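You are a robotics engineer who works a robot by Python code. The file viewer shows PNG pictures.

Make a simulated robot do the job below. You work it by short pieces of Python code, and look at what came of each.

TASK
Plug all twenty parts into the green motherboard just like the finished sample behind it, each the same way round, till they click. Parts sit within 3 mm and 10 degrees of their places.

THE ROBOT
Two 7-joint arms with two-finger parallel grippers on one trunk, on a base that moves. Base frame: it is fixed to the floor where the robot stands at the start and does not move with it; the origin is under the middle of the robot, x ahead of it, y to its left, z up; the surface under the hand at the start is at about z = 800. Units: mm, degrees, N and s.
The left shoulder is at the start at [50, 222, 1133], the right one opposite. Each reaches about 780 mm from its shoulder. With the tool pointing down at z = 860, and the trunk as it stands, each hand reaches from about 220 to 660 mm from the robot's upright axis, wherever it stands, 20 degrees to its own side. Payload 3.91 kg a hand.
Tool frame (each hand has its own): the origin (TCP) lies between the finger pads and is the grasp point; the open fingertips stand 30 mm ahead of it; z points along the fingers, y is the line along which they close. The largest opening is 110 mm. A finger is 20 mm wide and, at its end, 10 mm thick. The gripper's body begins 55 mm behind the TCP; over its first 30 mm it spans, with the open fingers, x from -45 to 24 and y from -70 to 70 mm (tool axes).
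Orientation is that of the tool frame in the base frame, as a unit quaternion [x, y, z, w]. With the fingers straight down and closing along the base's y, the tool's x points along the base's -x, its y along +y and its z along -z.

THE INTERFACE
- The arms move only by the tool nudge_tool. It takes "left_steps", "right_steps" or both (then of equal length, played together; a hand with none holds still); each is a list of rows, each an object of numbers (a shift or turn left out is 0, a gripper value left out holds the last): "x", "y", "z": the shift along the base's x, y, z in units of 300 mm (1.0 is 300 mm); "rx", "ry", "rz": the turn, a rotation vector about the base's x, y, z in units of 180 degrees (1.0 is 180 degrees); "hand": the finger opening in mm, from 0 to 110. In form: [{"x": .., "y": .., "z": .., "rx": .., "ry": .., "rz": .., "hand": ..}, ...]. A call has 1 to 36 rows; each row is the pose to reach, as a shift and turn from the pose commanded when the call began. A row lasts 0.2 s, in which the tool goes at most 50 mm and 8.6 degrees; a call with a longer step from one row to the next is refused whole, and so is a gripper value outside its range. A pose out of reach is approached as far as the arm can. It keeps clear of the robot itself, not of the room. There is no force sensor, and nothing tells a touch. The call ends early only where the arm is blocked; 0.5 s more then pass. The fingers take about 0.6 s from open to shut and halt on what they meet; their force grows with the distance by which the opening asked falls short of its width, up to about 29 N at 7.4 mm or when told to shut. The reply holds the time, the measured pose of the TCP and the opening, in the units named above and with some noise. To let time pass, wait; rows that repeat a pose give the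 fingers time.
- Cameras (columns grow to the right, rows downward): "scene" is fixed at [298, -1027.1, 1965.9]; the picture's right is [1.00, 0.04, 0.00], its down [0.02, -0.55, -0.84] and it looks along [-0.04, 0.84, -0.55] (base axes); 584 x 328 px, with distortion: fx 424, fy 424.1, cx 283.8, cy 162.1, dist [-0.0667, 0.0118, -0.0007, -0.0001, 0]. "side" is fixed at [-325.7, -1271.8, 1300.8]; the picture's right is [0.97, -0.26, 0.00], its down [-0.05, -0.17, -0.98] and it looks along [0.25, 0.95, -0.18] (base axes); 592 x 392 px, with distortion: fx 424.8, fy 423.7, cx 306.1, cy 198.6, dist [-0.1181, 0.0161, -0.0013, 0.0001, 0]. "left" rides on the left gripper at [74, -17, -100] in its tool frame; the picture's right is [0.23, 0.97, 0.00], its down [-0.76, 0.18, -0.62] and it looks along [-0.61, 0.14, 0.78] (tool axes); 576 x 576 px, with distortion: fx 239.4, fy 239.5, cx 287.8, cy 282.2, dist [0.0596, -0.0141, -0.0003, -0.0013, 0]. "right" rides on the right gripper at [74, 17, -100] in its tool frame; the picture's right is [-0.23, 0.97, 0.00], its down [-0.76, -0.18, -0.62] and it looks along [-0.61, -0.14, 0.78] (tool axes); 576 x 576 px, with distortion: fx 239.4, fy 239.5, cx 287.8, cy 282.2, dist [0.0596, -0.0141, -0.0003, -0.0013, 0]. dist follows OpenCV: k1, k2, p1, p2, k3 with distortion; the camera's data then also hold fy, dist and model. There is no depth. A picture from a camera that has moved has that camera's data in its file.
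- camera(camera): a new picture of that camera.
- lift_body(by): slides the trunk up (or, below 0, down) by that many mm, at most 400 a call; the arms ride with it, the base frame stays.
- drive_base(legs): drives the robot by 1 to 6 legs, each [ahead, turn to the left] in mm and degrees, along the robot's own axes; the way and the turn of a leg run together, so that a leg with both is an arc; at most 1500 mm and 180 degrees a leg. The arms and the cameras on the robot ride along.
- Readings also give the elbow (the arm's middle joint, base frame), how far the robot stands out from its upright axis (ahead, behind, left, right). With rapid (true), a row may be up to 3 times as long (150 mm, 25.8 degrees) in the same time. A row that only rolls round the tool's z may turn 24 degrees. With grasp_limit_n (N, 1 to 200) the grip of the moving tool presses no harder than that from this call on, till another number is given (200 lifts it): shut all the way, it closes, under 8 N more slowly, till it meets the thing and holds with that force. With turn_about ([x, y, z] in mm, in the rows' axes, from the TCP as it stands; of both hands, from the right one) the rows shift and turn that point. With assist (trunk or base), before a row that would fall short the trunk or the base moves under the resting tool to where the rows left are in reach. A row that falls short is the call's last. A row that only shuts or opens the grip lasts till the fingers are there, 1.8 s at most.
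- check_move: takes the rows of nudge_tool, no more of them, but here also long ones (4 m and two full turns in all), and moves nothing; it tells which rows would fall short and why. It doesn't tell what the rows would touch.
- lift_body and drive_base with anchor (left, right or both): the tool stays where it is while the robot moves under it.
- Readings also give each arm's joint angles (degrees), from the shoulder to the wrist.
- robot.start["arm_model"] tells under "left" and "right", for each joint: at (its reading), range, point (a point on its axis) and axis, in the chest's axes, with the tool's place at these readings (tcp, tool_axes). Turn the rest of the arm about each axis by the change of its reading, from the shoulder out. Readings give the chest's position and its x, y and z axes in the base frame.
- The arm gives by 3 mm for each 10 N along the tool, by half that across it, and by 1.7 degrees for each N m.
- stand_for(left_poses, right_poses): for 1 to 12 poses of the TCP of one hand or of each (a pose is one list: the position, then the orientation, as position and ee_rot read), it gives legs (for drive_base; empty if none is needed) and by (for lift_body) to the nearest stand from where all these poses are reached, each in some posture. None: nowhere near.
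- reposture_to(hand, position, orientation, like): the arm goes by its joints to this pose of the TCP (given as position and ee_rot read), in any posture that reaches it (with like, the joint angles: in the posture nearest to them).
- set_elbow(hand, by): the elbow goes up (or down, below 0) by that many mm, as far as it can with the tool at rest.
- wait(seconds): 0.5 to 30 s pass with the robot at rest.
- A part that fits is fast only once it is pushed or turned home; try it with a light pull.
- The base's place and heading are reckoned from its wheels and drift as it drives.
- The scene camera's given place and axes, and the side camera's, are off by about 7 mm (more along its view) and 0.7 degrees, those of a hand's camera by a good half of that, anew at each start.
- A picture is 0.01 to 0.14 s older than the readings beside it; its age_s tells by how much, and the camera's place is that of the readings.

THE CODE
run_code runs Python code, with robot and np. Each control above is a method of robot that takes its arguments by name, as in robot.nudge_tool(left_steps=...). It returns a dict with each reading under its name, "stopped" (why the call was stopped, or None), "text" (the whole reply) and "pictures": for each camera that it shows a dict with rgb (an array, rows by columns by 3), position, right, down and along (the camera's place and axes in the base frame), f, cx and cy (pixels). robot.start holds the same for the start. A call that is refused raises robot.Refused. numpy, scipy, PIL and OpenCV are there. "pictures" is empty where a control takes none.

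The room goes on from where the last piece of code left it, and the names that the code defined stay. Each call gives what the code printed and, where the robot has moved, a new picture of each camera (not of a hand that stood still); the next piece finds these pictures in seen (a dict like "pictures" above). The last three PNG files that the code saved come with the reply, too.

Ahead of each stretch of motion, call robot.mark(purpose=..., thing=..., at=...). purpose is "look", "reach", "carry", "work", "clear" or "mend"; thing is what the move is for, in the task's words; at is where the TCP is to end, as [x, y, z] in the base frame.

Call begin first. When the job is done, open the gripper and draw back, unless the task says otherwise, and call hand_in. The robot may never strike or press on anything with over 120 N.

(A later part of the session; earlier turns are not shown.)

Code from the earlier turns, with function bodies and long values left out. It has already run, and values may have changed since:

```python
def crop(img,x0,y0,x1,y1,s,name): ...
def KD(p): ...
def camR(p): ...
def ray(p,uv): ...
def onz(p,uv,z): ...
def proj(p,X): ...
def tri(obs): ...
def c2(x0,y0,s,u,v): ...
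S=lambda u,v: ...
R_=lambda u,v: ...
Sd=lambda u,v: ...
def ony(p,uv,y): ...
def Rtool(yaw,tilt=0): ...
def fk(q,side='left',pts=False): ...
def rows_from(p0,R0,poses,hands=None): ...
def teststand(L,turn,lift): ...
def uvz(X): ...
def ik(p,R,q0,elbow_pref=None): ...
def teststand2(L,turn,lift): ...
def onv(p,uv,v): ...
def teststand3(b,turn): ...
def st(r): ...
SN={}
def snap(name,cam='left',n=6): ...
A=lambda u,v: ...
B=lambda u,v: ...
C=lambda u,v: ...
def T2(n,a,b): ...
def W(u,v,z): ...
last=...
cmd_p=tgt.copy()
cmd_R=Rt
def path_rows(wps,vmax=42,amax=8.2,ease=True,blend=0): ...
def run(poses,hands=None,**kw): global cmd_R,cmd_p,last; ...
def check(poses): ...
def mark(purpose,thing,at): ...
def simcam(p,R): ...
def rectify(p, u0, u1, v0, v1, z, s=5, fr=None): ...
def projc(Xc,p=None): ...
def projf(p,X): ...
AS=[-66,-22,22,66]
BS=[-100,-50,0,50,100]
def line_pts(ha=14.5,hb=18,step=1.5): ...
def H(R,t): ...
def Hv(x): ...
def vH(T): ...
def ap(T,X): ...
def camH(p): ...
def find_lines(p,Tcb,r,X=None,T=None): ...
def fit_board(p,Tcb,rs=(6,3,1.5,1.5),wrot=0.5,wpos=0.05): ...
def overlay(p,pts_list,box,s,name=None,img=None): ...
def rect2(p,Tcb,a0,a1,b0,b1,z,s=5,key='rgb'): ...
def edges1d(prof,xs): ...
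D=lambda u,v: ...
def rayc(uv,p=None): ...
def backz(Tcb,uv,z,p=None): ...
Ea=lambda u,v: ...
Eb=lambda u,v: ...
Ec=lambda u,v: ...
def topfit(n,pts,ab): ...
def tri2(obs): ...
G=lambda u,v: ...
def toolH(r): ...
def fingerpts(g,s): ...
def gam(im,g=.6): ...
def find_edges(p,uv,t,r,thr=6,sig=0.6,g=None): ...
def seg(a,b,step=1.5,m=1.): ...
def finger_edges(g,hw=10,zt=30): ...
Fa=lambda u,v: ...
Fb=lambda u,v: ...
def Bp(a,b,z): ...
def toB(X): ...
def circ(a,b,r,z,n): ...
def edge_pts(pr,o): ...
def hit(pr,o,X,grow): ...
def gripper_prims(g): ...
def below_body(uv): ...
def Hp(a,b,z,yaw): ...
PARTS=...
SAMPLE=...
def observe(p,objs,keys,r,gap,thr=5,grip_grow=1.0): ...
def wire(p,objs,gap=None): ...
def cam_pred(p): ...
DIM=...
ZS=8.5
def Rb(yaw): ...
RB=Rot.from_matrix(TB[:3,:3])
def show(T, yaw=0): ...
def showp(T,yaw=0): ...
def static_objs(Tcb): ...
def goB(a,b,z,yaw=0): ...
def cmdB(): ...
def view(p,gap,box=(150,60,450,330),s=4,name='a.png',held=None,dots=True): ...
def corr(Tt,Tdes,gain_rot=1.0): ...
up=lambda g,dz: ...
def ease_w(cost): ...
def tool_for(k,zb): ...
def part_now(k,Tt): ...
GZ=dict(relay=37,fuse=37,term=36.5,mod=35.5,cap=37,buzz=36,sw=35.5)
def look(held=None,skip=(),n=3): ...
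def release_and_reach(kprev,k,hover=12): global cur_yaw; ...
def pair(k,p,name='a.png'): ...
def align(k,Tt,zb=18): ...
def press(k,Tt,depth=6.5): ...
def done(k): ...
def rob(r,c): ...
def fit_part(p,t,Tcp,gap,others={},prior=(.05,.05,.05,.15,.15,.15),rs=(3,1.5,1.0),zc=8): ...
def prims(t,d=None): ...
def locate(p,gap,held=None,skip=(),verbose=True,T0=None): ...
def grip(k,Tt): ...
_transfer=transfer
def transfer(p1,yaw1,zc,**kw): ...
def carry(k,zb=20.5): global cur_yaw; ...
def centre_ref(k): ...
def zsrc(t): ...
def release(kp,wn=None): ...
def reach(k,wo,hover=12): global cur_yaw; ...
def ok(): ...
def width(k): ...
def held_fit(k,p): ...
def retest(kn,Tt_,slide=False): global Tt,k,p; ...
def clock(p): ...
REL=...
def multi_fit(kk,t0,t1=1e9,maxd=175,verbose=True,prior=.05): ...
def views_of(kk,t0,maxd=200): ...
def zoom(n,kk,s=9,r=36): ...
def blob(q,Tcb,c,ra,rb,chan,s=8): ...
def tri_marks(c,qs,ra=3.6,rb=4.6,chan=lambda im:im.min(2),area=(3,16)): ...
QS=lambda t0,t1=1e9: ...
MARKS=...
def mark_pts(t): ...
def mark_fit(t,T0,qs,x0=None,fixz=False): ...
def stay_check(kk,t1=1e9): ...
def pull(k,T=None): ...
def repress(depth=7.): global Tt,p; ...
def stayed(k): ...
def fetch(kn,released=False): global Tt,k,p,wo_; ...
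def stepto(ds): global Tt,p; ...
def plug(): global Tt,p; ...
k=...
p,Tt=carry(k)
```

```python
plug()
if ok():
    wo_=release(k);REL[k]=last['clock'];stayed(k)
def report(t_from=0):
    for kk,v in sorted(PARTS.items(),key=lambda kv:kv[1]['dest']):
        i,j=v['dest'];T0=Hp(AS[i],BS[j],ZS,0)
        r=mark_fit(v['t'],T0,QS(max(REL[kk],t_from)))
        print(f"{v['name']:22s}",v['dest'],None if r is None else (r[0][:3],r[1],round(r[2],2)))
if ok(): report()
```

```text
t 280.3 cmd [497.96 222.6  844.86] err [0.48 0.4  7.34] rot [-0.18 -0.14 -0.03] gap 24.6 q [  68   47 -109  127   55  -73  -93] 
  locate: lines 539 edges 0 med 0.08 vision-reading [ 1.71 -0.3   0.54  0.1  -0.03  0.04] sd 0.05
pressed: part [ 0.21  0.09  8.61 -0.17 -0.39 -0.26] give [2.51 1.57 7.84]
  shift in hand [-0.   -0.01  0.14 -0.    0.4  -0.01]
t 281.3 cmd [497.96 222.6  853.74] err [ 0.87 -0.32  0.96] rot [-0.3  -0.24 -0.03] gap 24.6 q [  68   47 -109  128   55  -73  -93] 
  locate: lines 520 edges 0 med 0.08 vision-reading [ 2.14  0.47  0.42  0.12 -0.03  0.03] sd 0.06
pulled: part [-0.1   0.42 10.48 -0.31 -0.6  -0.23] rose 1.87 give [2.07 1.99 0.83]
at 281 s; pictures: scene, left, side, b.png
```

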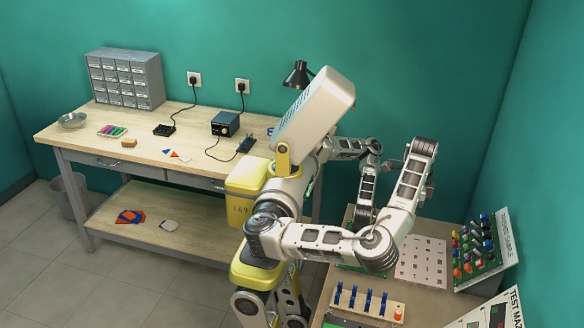

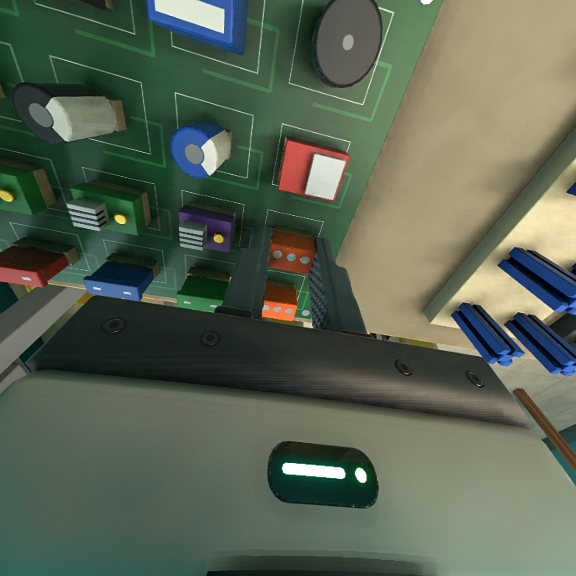

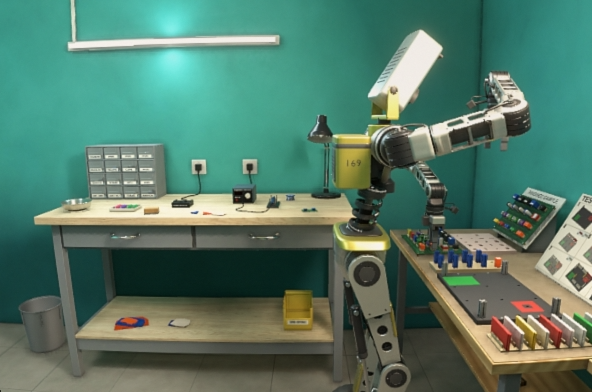

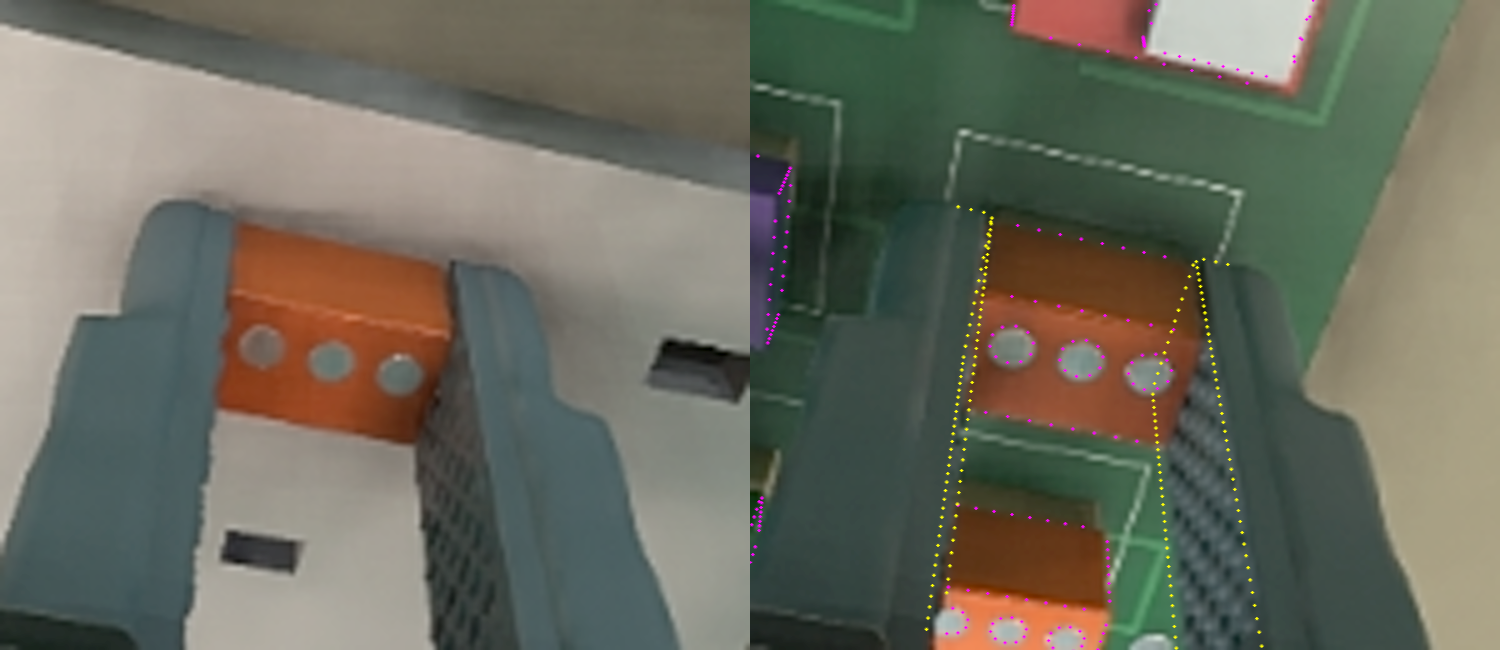

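```python
v=PARTS[k];g=v['g'];mark('mend',v['name'],g[0])
run([up(g,7),up(g,12)])
p,Tt=look(held=k);print('clear: part',part_now(k,Tt));v['off']=Tt[2,3]-cmdB()[2,3]
p,Tt=press(k,Tt,7.5);pair(k,p,'b.png')
if v['zp']<9.4: p,Tt=pull(k,1.5)
```

```text
t 282.1 cmd [497.96 222.6  864.36] err [-0.71  1.02 -0.96] rot [ 0.04 -0.29  0.09] gap 24.6 q [  70   48 -110  130   56  -74  -92] 
  locate: lines 569 edges 0 med 0.08 vision-reading [ 2.37  0.69 -0.56  0.05  0.02 -0.01] sd 0.06
clear: part [-0.96  1.2  20.88 -0.14 -0.59 -0.22]
t 283.5 cmd [499.25 221.31 844.47] err [-0.11  1.77  7.53] rot [ 0.15 -0.41 -0.14] gap 24.6 q [  69   46 -110  127   56  -73  -92] 
  locate: lines 543 edges 0 med 0.08 vision-reading [ 2.08  1.68 -0.42  0.07 -0.02  0.04] sd 0.05
pressed: part [ 0.22  0.08  8.6   0.21 -0.03 -0.22] give [1.43 2.62 8.21]
  shift in hand [-0.   -0.02  0.22  0.    0.61 -0.  ]
t 284.3 cmd [499.25 221.31 853.43] err [-0.14  1.86 -1.43] rot [ 0.15 -0.41 -0.14] gap 24.6 q [  69   46 -110  127   56  -73  -92] 
  locate: lines 536 edges 0 med 0.08 vision-reading [ 2.1   1.62 -0.44  0.07 -0.02  0.04] sd 0.05
pulled: part [ 0.22  0.1   8.6   0.15  0.04 -0.21] rose 0.0 give [ 1.47  2.68 -0.75]
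at 284 s; pictures: scene, side, b.png
```

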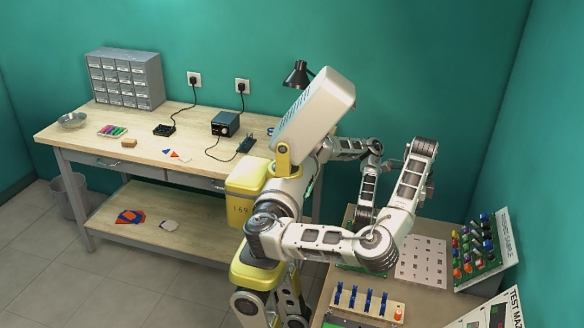

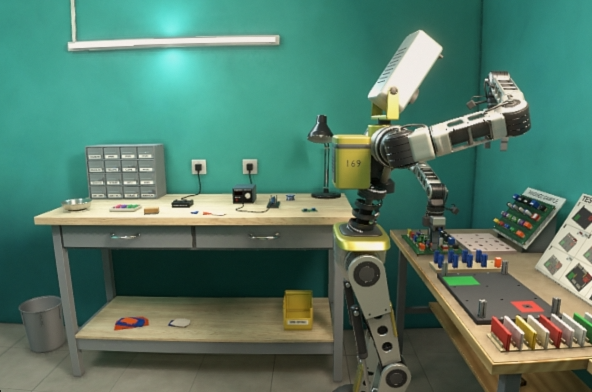

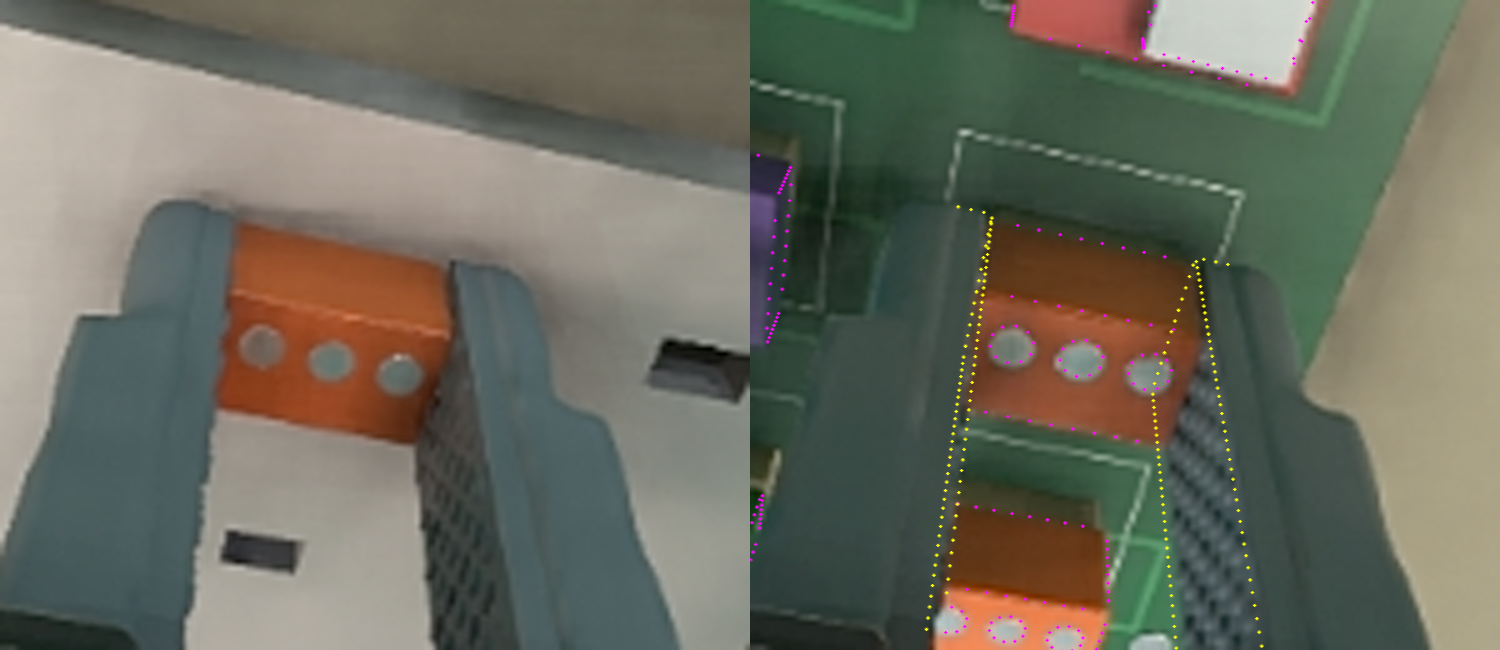

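```python
import inspect
wo_=release(k);REL[k]=last['clock'];stayed(k)
report()
print({kk:(v['name'],v['dest'],round(v.get('rose',np.nan),2),round(v.get('spring',np.nan),2)) for kk,v in PARTS.items()})
```

```text
t 284.9 cmd [499.25 221.31 853.43] err [0.41 0.15 0.47] rot [-0.11  0.21 -0.14] gap 36.0 q [  69   46 -110  127   57  -73  -93] 
  locate: lines 539 edges 0 med 0.08 vision-reading [ 1.82  0.15 -0.51  0.2  -0.1   0.09] sd 0.05
  sprang up 2.4
  top mark pulled / released [array([-0.21, -0.04]), array([-0.24,  0.02])]
orange terminal block  (0, 0) (array([-0.1 , -0.02,  0.29]), 11, np.float64(0.03))
green fuse             (0, 1) (array([-0.1 , -0.74,  0.24]), 36, np.float64(0.03))
blue fuse              (0, 2) (array([ 0.01, -0.32, -0.03]), 44, np.float64(0.02))
red fuse               (0, 3) (array([0.05, 0.27, 0.36]), 12, np.float64(0.03))
yellow fuse            (0, 4) (array([0.74, 0.  , 0.46]), 28, np.float64(0.02))
orange terminal block  (1, 0) (array([0.11, 0.09, 0.76]), 1, np.float64(0.7))
purple module          (1, 1) (array([-0.18,  0.01,  0.11]), 25, np.float64(0.03))
green module           (1, 2) (array([-0.36,  0.1 ,  0.13]), 11, np.float64(0.07))
green module           (1, 3) (array([-0.18,  0.04,  0.12]), 50, np.float64(0.02))
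purple module          (1, 4) (array([-0.39,  0.15,  0.14]), 18, np.float64(0.03))
red switch             (2, 0) (array([0.21, 0.25, 0.12]), 42, np.float64(0.01))
blue capacitor         (2, 1) (array([-0.05, -0.57,  0.09]), 18, np.float64(0.03))
black capacitor        (2, 2) (array([-0.26,  0.87,  0.32]), 48, np.float64(0.02))
blue capacitor         (2, 3) (array([ 0.07, -0.62,  0.08]), 32, np.float64(0.02))
black capacitor        (2, 4) (array([-0.03, -0.6 ,  0.01]), 1, np.float64(30.0))
black buzzer           (3, 0) (array([-0.02, -0.07,  0.21]), 8, np.float64(0.13))
blue relay             (3, 1) (array([-0.08,  0.18,  0.38]), 57, np.float64(0.01))
black relay            (3, 2) (array([-0.19,  0.07,  0.23]), 10, np.float64(0.02))
black relay            (3, 3) (array([-0.1 ,  0.1 ,  0.28]), 31, np.float64(0.01))
blue relay             (3, 4) (array([-0.2 , -0.08,  0.25]), 16, np.float64(0.02))
{(0, 0): ('black relay', (3, 2), np.float64(0.04), np.float64(1.02)), (0, 1): ('green module', (1, 2), np.float64(0.0), np.float64(0.93)), (0, 2): ('black capacitor', (2, 4), np.float64(0.13), np.float64(0.99)), (0, 3): ('orange terminal block', (1, 0), np.float64(0.0), np.float64(2.4)), (0, 4): ('black buzzer', (3, 0), np.float64(0.0), np.float64(2.05)), (1, 0): ('red fuse', (0, 3), np.float64(0.23), np.float64(3.28)), (1, 1): ('purple module', (1, 4), np.float64(0.02), np.float64(2.1)), (1, 2): ('blue relay', (3, 1), nan, nan), (1, 3): ('blue capacitor', (2, 1), np.float64(0.11), np.float64(1.21)), (1, 4): ('green fuse', (0, 1), np.float64(0.25), np.float64(3.41)), (2, 0): ('black capacitor', (2, 2), np.float64(0.2), np.float64(2.18)), (2, 1): ('blue fuse', (0, 2), np.float64(0.1), np.float64(2.32)), (2, 2): ('orange terminal block', (0, 0), np.float64(0.0), np.float64(2.72)), (2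, 3): ('blue relay', (3, 4), np.float64(0.05), nan), (2, 4): ('green module', (1, 3), np.float64(0.01), nan), (3, 0): ('purple module', (1, 1), np.float64(-0.01), np.float64(2.31)), (3, 1): ('black relay', (3, 3), np.float64(0.04), nan), (3, 2): ('red switch', (2, 0), np.float64(0.01), nan), (3, 3): ('yellow fuse', (0, 4), np.float64(0.22), nan), (3, 4): ('blue capacitor', (2, 3), np.float64(0.09), nan)}
at 285 s; pictures: scene, left, side
```

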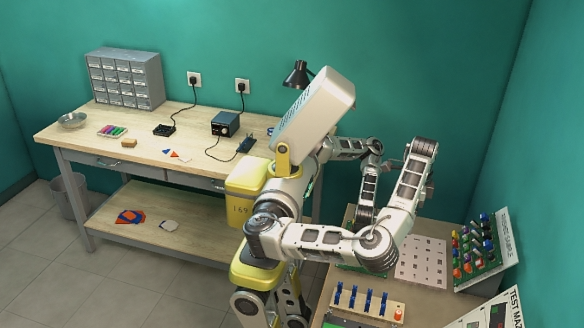

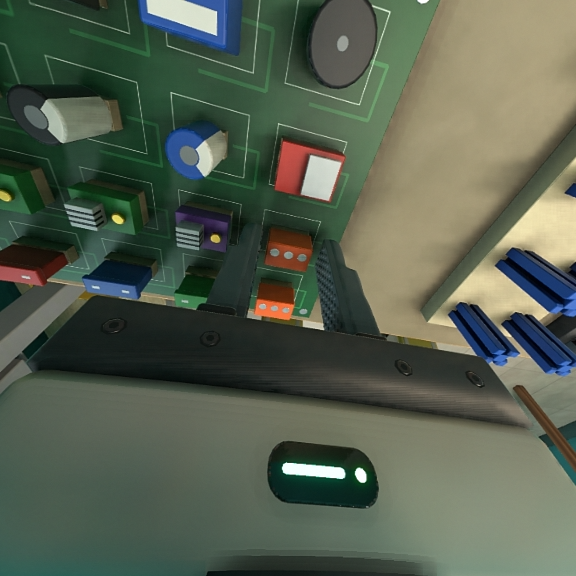

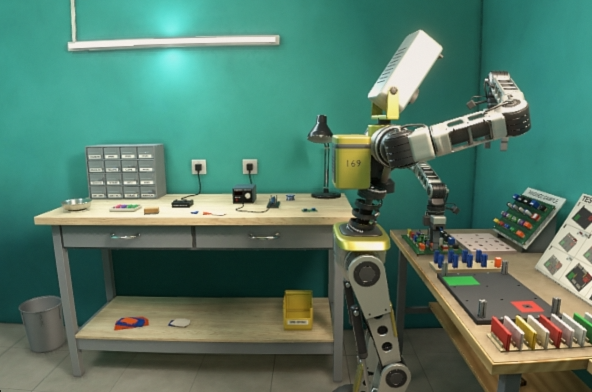

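```python
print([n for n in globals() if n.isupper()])
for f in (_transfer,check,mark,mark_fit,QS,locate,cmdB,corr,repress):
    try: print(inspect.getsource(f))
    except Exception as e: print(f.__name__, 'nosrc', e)
print(cmdB(), ZS)
```

```text
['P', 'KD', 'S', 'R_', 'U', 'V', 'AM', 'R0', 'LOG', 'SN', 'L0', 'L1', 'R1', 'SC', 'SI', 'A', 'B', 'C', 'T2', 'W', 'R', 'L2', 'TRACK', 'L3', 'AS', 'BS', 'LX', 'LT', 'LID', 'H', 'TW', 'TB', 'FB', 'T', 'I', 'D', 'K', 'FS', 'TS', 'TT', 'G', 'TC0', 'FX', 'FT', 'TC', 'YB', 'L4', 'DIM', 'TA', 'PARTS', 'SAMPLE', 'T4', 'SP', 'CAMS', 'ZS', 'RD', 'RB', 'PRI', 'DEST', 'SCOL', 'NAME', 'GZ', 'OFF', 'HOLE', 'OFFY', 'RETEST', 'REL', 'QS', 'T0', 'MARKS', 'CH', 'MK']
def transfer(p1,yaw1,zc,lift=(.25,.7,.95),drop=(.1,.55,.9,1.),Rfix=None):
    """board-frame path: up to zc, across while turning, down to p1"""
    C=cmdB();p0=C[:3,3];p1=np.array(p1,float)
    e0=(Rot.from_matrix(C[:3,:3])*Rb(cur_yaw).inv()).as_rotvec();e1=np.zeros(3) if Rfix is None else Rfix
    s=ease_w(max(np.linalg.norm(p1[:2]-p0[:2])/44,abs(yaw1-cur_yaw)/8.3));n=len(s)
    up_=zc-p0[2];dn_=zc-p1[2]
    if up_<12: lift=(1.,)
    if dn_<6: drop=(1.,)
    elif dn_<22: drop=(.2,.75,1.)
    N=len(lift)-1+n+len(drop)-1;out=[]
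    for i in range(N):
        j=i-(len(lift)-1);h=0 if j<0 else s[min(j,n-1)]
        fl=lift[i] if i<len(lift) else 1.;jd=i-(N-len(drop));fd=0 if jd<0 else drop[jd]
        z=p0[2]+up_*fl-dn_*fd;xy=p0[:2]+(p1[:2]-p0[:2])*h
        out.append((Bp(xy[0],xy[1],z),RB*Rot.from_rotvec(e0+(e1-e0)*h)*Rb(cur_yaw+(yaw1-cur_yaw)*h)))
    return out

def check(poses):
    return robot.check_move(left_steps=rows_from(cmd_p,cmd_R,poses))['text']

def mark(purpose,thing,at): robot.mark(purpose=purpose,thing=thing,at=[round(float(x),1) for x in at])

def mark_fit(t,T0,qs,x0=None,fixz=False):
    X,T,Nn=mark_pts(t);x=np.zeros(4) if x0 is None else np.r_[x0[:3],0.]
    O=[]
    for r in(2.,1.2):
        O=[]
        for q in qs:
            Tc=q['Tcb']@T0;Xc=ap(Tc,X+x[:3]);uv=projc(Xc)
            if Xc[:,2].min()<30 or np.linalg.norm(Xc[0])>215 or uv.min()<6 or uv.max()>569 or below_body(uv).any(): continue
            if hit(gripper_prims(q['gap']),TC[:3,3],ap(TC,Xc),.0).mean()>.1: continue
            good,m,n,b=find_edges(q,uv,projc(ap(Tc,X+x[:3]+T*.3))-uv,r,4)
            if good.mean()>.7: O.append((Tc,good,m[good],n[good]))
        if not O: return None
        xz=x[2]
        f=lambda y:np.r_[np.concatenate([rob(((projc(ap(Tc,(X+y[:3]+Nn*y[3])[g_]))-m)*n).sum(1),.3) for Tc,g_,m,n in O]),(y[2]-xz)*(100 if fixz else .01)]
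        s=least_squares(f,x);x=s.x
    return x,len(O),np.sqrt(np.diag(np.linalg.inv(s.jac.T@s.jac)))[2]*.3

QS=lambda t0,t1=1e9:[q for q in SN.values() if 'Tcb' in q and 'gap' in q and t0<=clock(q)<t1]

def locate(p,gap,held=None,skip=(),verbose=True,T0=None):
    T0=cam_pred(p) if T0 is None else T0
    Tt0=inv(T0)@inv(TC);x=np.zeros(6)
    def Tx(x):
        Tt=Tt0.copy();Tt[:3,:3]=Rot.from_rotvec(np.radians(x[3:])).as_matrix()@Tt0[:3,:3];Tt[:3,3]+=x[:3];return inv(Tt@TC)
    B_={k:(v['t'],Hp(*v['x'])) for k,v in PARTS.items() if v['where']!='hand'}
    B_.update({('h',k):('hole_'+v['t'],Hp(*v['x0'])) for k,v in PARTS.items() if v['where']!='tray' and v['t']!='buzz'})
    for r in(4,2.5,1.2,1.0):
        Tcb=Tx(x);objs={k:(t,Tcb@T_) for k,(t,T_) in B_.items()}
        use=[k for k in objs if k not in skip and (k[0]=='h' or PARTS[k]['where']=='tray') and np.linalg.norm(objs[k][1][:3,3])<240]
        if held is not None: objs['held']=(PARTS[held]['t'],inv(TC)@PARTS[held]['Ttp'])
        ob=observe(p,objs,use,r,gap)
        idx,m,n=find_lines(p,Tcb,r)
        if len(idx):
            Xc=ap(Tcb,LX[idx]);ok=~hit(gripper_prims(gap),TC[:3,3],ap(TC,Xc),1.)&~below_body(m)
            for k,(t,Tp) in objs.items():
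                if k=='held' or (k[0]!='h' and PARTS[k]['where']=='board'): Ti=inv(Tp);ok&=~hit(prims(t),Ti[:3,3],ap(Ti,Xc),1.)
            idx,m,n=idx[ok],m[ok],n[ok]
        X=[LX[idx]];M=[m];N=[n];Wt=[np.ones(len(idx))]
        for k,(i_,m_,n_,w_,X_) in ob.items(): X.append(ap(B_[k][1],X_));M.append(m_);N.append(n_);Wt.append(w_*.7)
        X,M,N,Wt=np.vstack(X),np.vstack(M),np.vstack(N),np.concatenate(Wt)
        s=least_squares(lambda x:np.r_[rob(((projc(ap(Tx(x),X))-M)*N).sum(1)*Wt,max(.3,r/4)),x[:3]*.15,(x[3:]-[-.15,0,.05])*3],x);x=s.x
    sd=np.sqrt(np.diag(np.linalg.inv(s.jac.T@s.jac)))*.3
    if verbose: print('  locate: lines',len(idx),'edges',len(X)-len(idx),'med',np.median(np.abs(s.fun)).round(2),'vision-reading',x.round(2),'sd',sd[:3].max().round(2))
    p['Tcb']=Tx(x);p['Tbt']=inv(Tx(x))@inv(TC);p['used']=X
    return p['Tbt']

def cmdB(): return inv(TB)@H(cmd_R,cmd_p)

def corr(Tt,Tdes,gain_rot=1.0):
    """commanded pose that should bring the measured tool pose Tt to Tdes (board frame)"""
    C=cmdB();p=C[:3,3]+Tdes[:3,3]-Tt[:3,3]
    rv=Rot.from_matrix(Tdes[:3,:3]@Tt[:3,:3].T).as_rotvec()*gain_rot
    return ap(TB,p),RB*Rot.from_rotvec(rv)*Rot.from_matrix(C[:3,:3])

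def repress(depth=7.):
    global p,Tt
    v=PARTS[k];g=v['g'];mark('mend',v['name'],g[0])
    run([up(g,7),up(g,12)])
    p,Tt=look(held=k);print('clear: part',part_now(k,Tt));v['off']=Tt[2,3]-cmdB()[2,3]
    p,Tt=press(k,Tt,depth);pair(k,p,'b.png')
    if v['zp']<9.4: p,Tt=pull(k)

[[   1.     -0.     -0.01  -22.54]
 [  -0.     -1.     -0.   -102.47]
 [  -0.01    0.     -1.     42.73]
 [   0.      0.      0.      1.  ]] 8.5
at 285 s; pictures: none, as the robot has not moved
```

```python
print(DIM, GZ)
for t in ('fuse','cap'):
    try: print(t, prims(t))
    except Exception as e: print(e)
print(MARKS)
for kk in [(1,4),(1,0),(3,3),(2,0),(2,1)]:
    v=PARTS[kk];print(v['name'],v['dest'],v['x'],v['zp'],v.get('zf'))
```

```text
{'relay': {'ha': np.float64(10.695297234604906), 'hb': np.float64(12.637910196145606), 'h': np.float64(25.334346814039982), 'sa': np.float64(-5.902556867131539), 'sha': np.float64(2.5836576617567073), 'shb': np.float64(10.051957040339072)}, 'fuse': {'ha': np.float64(5.5875394011346415), 'hb': np.float64(14.202646488391768), 'h': np.float64(21.256192875741146), 'hh': 5, 'ba': np.float64(4.256524993555359), 'bb': np.float64(13.661495179119864), 'db': 7.2}, 'term': {'ha': np.float64(7.858154782173191), 'hb': np.float64(12.710984692620732), 'h': np.float64(17.11621369982874), 'sa': np.float64(2.0656481286758885), 'sb': np.float64(8.012357777711387), 'sr': np.float64(2.4365554598935675)}, 'mod': {'ha': np.float64(9.797944370409793), 'hb': np.float64(13.945602073624777), 'h': np.float64(9.389379543379913), 'kb': 5, 'kha': 6.3, 'khb': 6, 'kh': 19, 'lb': np.float64(-8.041526185135742), 'lr': np.float64(2.5329936781303912), 'lh': np.float64(12.139759328643807)}, 'cap': {'r': np.float64(8.815229099484666), 'h': np.float64(27.35262558865496), 'cr': np.float64(3.449810777493388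)}, 'buzz': {'r': np.float64(11.843056991198031), 'h': np.float64(13.369909949594451), 'cr': np.float64(1.8751389488457089)}, 'sw': {'ha': np.float64(10.987313548166318), 'hb': np.float64(14.444273116008066), 'h': np.float64(8.784107989577995), 'kb': np.float64(-5.925261782976518), 'kha': np.float64(8.694538520513518), 'khb': np.float64(7.296150877384138), 'kh': np.float64(12.733907807458726)}, 'hole_relay': {'ha': 6.8, 'hb': 8.75}, 'hole_sw': {'ha': 7.75, 'hb': 12.75}, 'hole_cap': {'ha': 3.15, 'hb': 5.75}, 'hole_mod': {'ha': 6.6, 'hb': 10.85}, 'hole_term': {'ha': 3.55, 'hb': 9.85}, 'hole_fuse': {'ha': 2.55, 'hb': 11.75}, 'hole_buzz': {'ha': 3.6, 'hb': 7.0}} {'relay': 37, 'fuse': 37, 'term': 36.5, 'mod': 35.5, 'cap': 37, 'buzz': 36, 'sw': 35.5}
fuse [('box', array([ -5.59, -14.2 ,  16.26]), array([ 5.59, 14.2 , 21.26])), ('box', array([ -4.26, -13.66,   0.  ]), array([ 4.26, 13.66, 16.26]), 'notop')]
cap [('cyl', np.float64(8.815229099484666), 0, np.float64(27.35262558865496)), ('circ', 0, 0, np.float64(3.449810777493388), np.float64(27.45262558865496))]
{'relay': [((-5.9, 0, 25.4), 4.3, 11.8, (70, 150))], 'mod': [((0, -8, 12.1), 4.6, 4.2, (12, 36))], 'term': [((2.1, -8, 17.4), 3.7, 3.7, (11, 28)), ((2.1, 0, 17.4), 3.7, 3.7, (11, 28)), ((2.1, 8, 17.4), 3.7, 3.7, (11, 28))], 'fuse': [((0, -8, 21.7), 3.6, 4.6, (3, 16)), ((0, 8, 21.7), 3.6, 4.6, (3, 16))], 'sw': [((0, -6.3, 13.8), 10.6, 9.6, (200, 330))]}
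green fuse (0, 1) [-66.  -50.    8.5   0. ] 8.509599379724584 8.760649423143036
red fuse (0, 3) [-66.   50.    8.5   0. ] 8.404835729444684 8.630947717846254
yellow fuse (0, 4) [-66.  100.    8.5   0. ] 8.271449161964966 8.486571133023958
black capacitor (2, 2) [22.   0.   8.5  0. ] 9.013834730963993 9.21225301221181
blue fuse (0, 2) [-66.    0.    8.5   0. ] 8.551985631726254 8.651915797720086
at 285 s; pictures: none, as the robot has not moved
```

```python
OFFP=np.array([1.9,1.4,.3])
def toppress(kk,top,zc,depth=6.8,hands0=None):
    v=PARTS[kk];i,j=v['dest'];tgt=np.array([AS[i],BS[j],top+30])-OFFP
    path=transfer(tgt+[0,0,3],-180,zc)
    g=(Bp(*tgt),path[-1][1])
    pr=[up(g,d) for d in(-.5,-3.8,-depth,-depth)]
    hands=None
    if hands0 is not None: hands=[hands0]*2+[0]*(len(path)+len(pr)-2)
    return path+pr,hands,g
poses,hands,g=toppress((1,4),29.8,71,hands0=36)
for q,h in zip(poses,hands): print(toB(q[0]).round(1),h)
print(check(poses))
```

```text
[ -22.5 -102.5   49.8] 36
[ -22.5 -102.5   62.5] 36
[-47.5 -74.4  69.6] 0
[-67.9 -51.4  69.3] 0
[-67.9 -51.4  64.6] 0
[-67.9 -51.4  62.5] 0
[-67.9 -51.4  59. ] 0
[-67.9 -51.4  55.7] 0
[-67.9 -51.4  52.7] 0
[-67.9 -51.4  52.7] 0
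every row is in reach
at 285 s; pictures: scene, side
```

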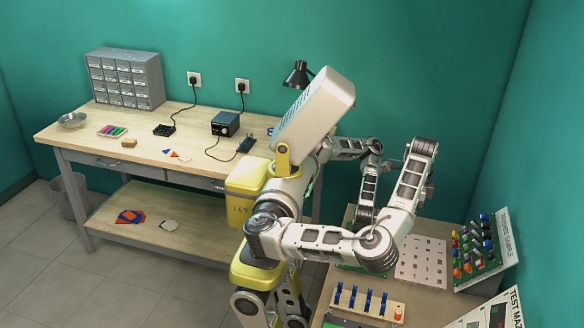

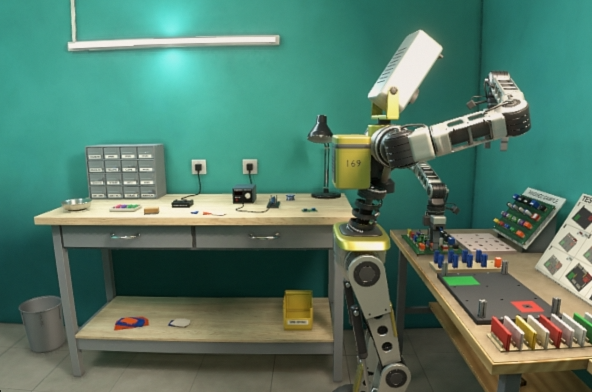

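```python
def top_home(kk,top,zc,depth=6.8,hands0=None):
    global p,Tt
    v=PARTS[kk];i,j=v['dest'];des=np.array([AS[i],BS[j],top+30])
    path=transfer(des-OFFP+[0,0,3.5],-180,zc)
    hands=None if hands0 is None else [hands0]*2+[0]*(len(path)-2)
    mark('reach',v['name'],path[-1][0]);run(path,hands)
    p,Tt=look();print('above',Tt[:3,3].round(2),'gap',last['left_finger_gap'])
    assert last['left_finger_gap']<3 and np.linalg.norm(Tt[:2,3]-des[:2])<4
    g=corr(Tt,H(Rb(-180),des))
    mark('work',v['name'],g[0]);run([up(g,d) for d in(0,-3.5,-depth,-depth)])
    p,Tt=look();print('pressed',Tt[:3,3].round(2),'give',(Tt[:3,3]-cmdB()[:3,3]).round(2))
    REL[kk]=last['clock']+.01
top_home((1,4),29.8,71,hands0=36)
```

```text
t 286.4 cmd [454.3  272.73 873.7 ] err [1.42 0.06 1.2 ] rot [ 0.13  0.1  -0.22] gap 0.1 q [  70   61 -113  139   51  -73  -95] 
  locate: lines 610 edges 0 med 0.08 vision-reading [ 2.26  1.37 -0.17  0.04  0.04 -0.02] sd 0.06
above [-64.63 -49.83  64.89] gap 0.1
t 287.3 cmd [452.93 272.58 861.81] err [ 3.4  -0.14 10.59] rot [ 0.28 -0.41  0.1 ] gap 0.1 q [  69   61 -113  139   50  -73  -94] 
  locate: lines 602 edges 0 med 0.07 vision-reading [ 2.45  0.22 -0.49 -0.    0.02  0.15] sd 0.05
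pressed [-64.92 -49.87  62.03] give [ 4.35  1.7  10.93]
at 287 s; pictures: scene, left, side
```

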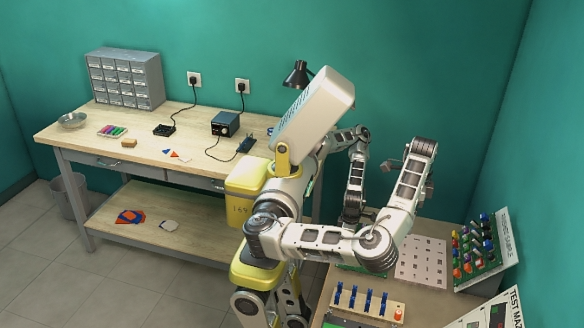

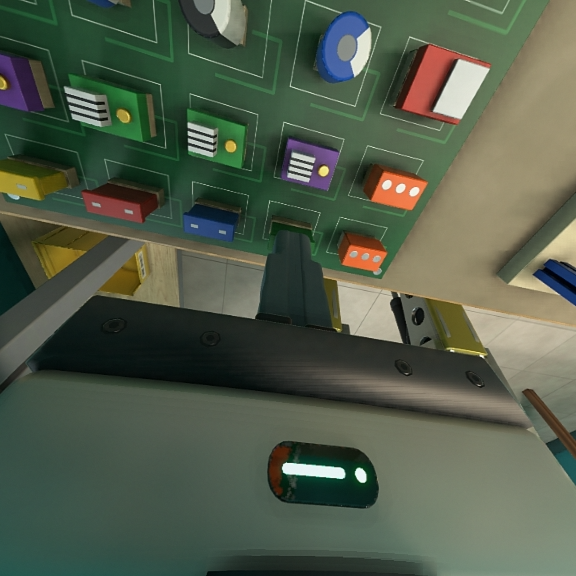

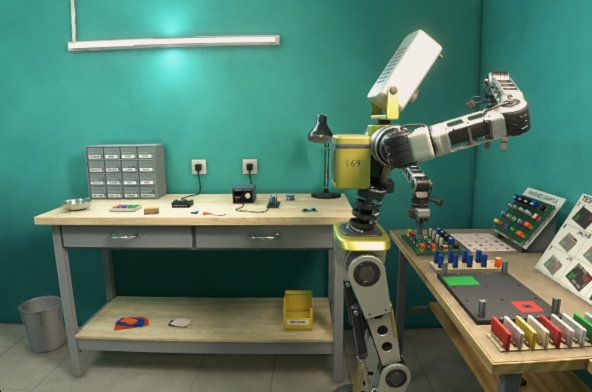

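```python
OFFP=np.array([2.5,1.4,.8])
top_home((1,0),29.8+2.3,73)
def rep1(kk):
    v=PARTS[kk];i,j=v['dest'];r=mark_fit(v['t'],Hp(AS[i],BS[j],ZS,0),QS(REL[kk]))
    print(v['name'],v['dest'],None if r is None else (r[0][:3],r[1],round(r[2],2)))
rep1((1,4))
```

```text
t 289.2 cmd [454.48 372.74 875.5 ] err [ 0.42 -0.17  0.3 ] rot [0.   0.   0.36] gap 0.1 q [  72   85 -113  137   56  -64 -120] 
  locate: lines 649 edges 0 med 0.07 vision-reading [ 2.05  0.99  0.03  0.1  -0.    0.12] sd 0.05
above [-65.29  50.19  66.08] gap 0.1
t 290.1 cmd [453.78 372.55 864.72] err [ 0.54 -1.68  5.38] rot [ 0.19 -0.04  0.01] gap 0.1 q [  71   84 -114  136   55  -64 -120] 
  locate: lines 642 edges 0 med 0.07 vision-reading [1.6  0.57 0.63 0.09 0.02 0.02] sd 0.05
pressed [-66.4   49.17  62.1 ] give [2.81 0.77 8.08]
green fuse (0, 1) (array([-0.2 , -0.48, -0.08]), 2, np.float64(1.17))
at 290 s; pictures: scene, left, side
```

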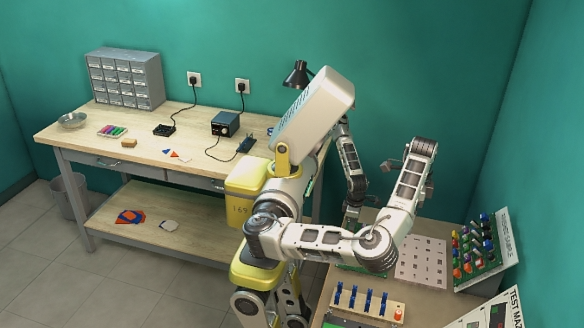

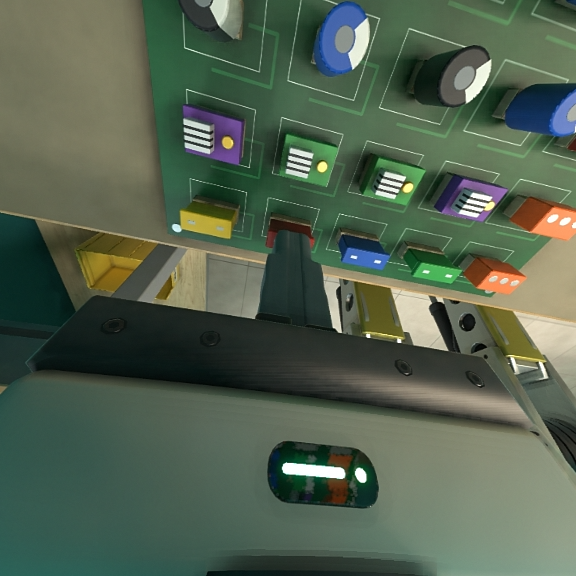

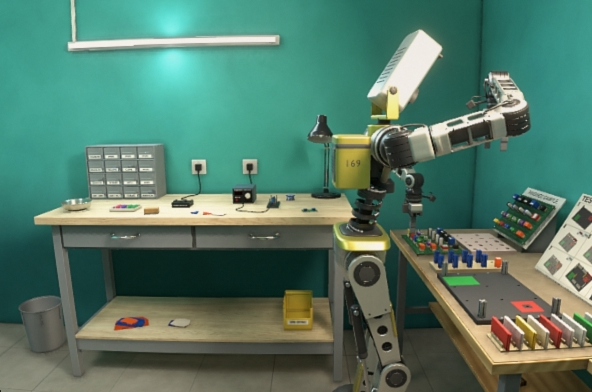

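```python
path=transfer(np.array([-66,100,62.1])-OFFP+[0,0,3.5],-180,73);g_=path[-1]
c=check(path+[up(g_,-11)]);print(c)
assert 'every row' in c
top_home((3,3),29.8+2.3,73,depth=7.2)
rep1((1,4));rep1((1,0))
```

```text
every row is in reach
t 291.6 cmd [454.88 422.73 875.5 ] err [0.44 0.55 0.2 ] rot [-0.11  0.01 -0.11] gap 0.1 q [  71   94 -111  132   61  -60 -135] 
  locate: lines 570 edges 0 med 0.07 vision-reading [2.38 1.31 0.03 0.11 0.07 0.04] sd 0.08
above [-66.83 100.34  65.97] gap 0.1
t 292.5 cmd [455.7  422.39 864.43] err [ 0.28 -0.07  6.67] rot [0.18 0.06 0.24] gap 0.1 q [  70   92 -112  131   60  -60 -134] 
  locate: lines 554 edges 0 med 0.07 vision-reading [ 2.02  0.69 -0.    0.15 -0.02  0.05] sd 0.07
pressed [-65.94  99.24  62.11] give [1.73 0.97 8.38]
green fuse (0, 1) (array([-0.2 , -0.48, -0.08]), 2, np.float64(1.17))
red fuse (0, 3) (array([ 0.  , -0.07, -0.14]), 2, np.float64(0.98))
at 293 s; pictures: scene, left, side
```

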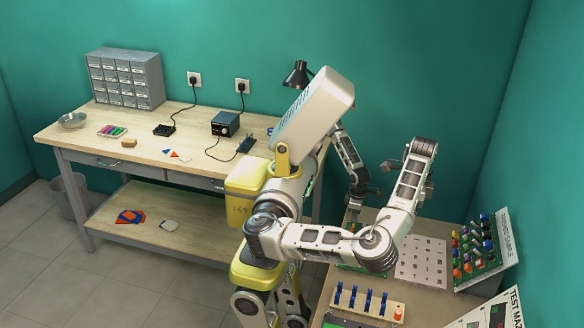

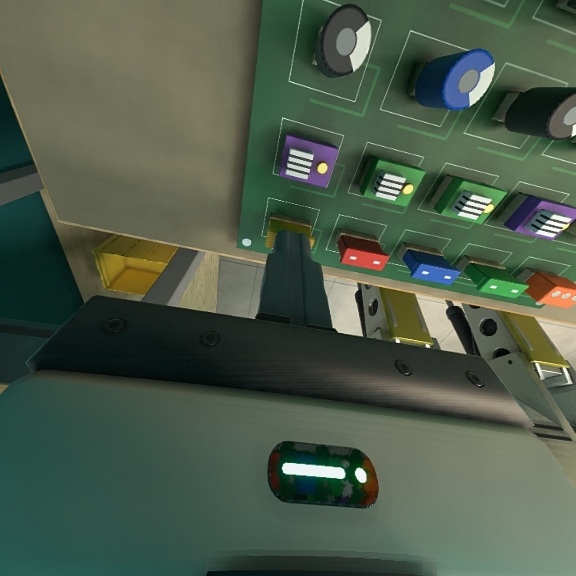

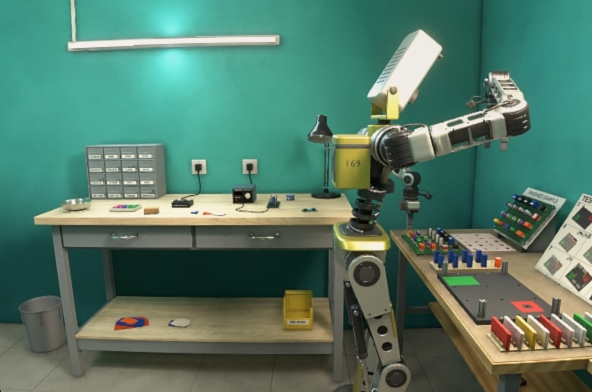

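```python
top_home((2,0),35.85+2.3,80,depth=7.0)
rep1((1,4));rep1((1,0));rep1((3,3))
```

```text
t 294.7 cmd [542.09 322.05 881.55] err [-0.35  1.91 -0.25] rot [0.   0.   0.36] gap 0.1 q [  78   66 -110  124   67  -68 -116] 
  locate: lines 747 edges 9 med 0.08 vision-reading [2.7  0.93 0.   0.01 0.02 0.11] sd 0.04
above [21.42  1.57 71.69] gap 0.1
t 295.6 cmd [542.66 320.48 871.01] err [ 0.91 -0.38  6.79] rot [-0.06 -0.2   0.04] gap 0.1 q [  77   65 -110  124   66  -68 -116] 
  locate: lines 739 edges 8 med 0.09 vision-reading [ 2.51  0.   -0.23  0.1  -0.05  0.04] sd 0.04
pressed [22.01 -1.62 68.23] give [1.92 1.35 7.92]
green fuse (0, 1) (array([-0.2 , -0.48, -0.08]), 2, np.float64(1.17))
red fuse (0, 3) (array([ 0.  , -0.07, -0.14]), 2, np.float64(0.98))
yellow fuse (0, 4) None
at 296 s; pictures: scene, left, side
```

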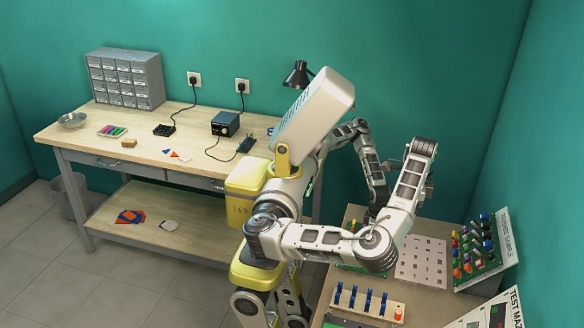

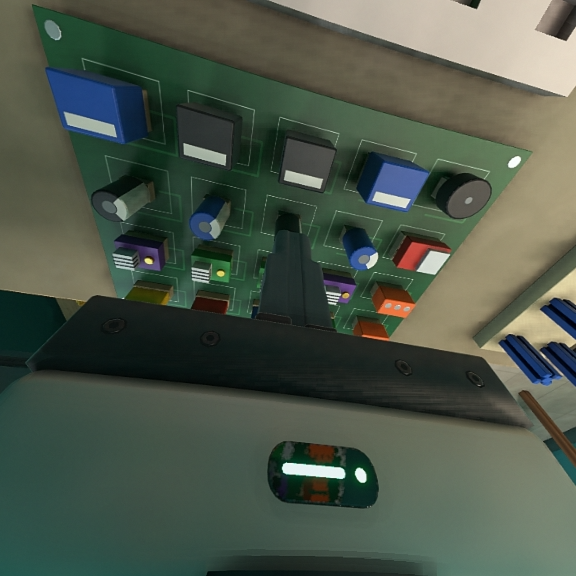

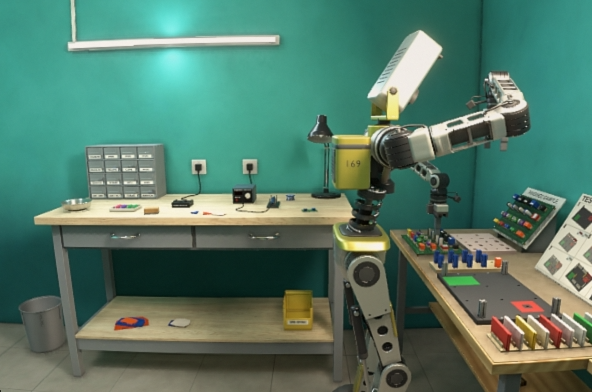

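```python
C=cmdB();p0=C[:3,3];p1=np.array([-25,0,135.]);R1_=RB*Rb(-180)
fr=[(0,.12),(.05,.33),(.3,.6),(.65,.83),(.92,.96),(1,1)]
path=[(Bp(p0[0]+(p1[0]-p0[0])*h,p0[1]+(p1[1]-p0[1])*h,p0[2]+(p1[2]-p0[2])*z),R1_) for h,z in fr]
c=check(path);print(c);assert 'every row' in c
mark('clear','green motherboard',path[-1][0])
run(path,hands=[0,0,60,100,110,110])
p,Tt=look(n=5);print(Tt[:3,3])
from PIL import Image
im=np.clip(p['im'],0,255).astype(np.uint8)
Image.fromarray(im[20:320,100:500]).resize((1400,1050),Image.LANCZOS).save('final.png')
print([ (n,clock(q) if 'read' in q else None) for n,q in list(SN.items())[:14]])
print(SAMPLE if not hasattr(SAMPLE,'keys') else {kk:{a:b for a,b in v.items() if a in('t','name','x','col')} if hasattr(v,'items') else v for kk,v in SAMPLE.items()})
```

```text
every row is in reach
t 297.2 cmd [497.6 323.8 945.7] err [1.35 1.49 0.7 ] rot [-0.14 -0.21 -0.34] gap 109.9 q [  83   75 -106  139   72  -77 -115] 
  locate: lines 846 edges 0 med 0.08 vision-reading [ 1.32  0.65  1.23  0.08 -0.06  0.06] sd 0.12
[-22.41   3.33 136.54]
[('start', None), ('L1', 4.7), ('R1', 4.7), ('SC', 4.7), ('SI', 4.7), ('L2', 8.5), ('L3', 10.6), ('L4', 12.3), ('h1', 13.6), ('g1', 14.7), ('g2', 15.4), ('c1', 17.7), ('i1', 18.8), ('i2', 19.4)]
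[['term', 'fuse', 'fuse', 'fuse', 'fuse'], ['term', 'mod', 'mod', 'mod', 'mod'], ['sw', 'cap', 'cap', 'cap', 'cap'], ['buzz', 'relay', 'relay', 'relay', 'relay']]
at 297 s; pictures: scene, left, side, final.png
```

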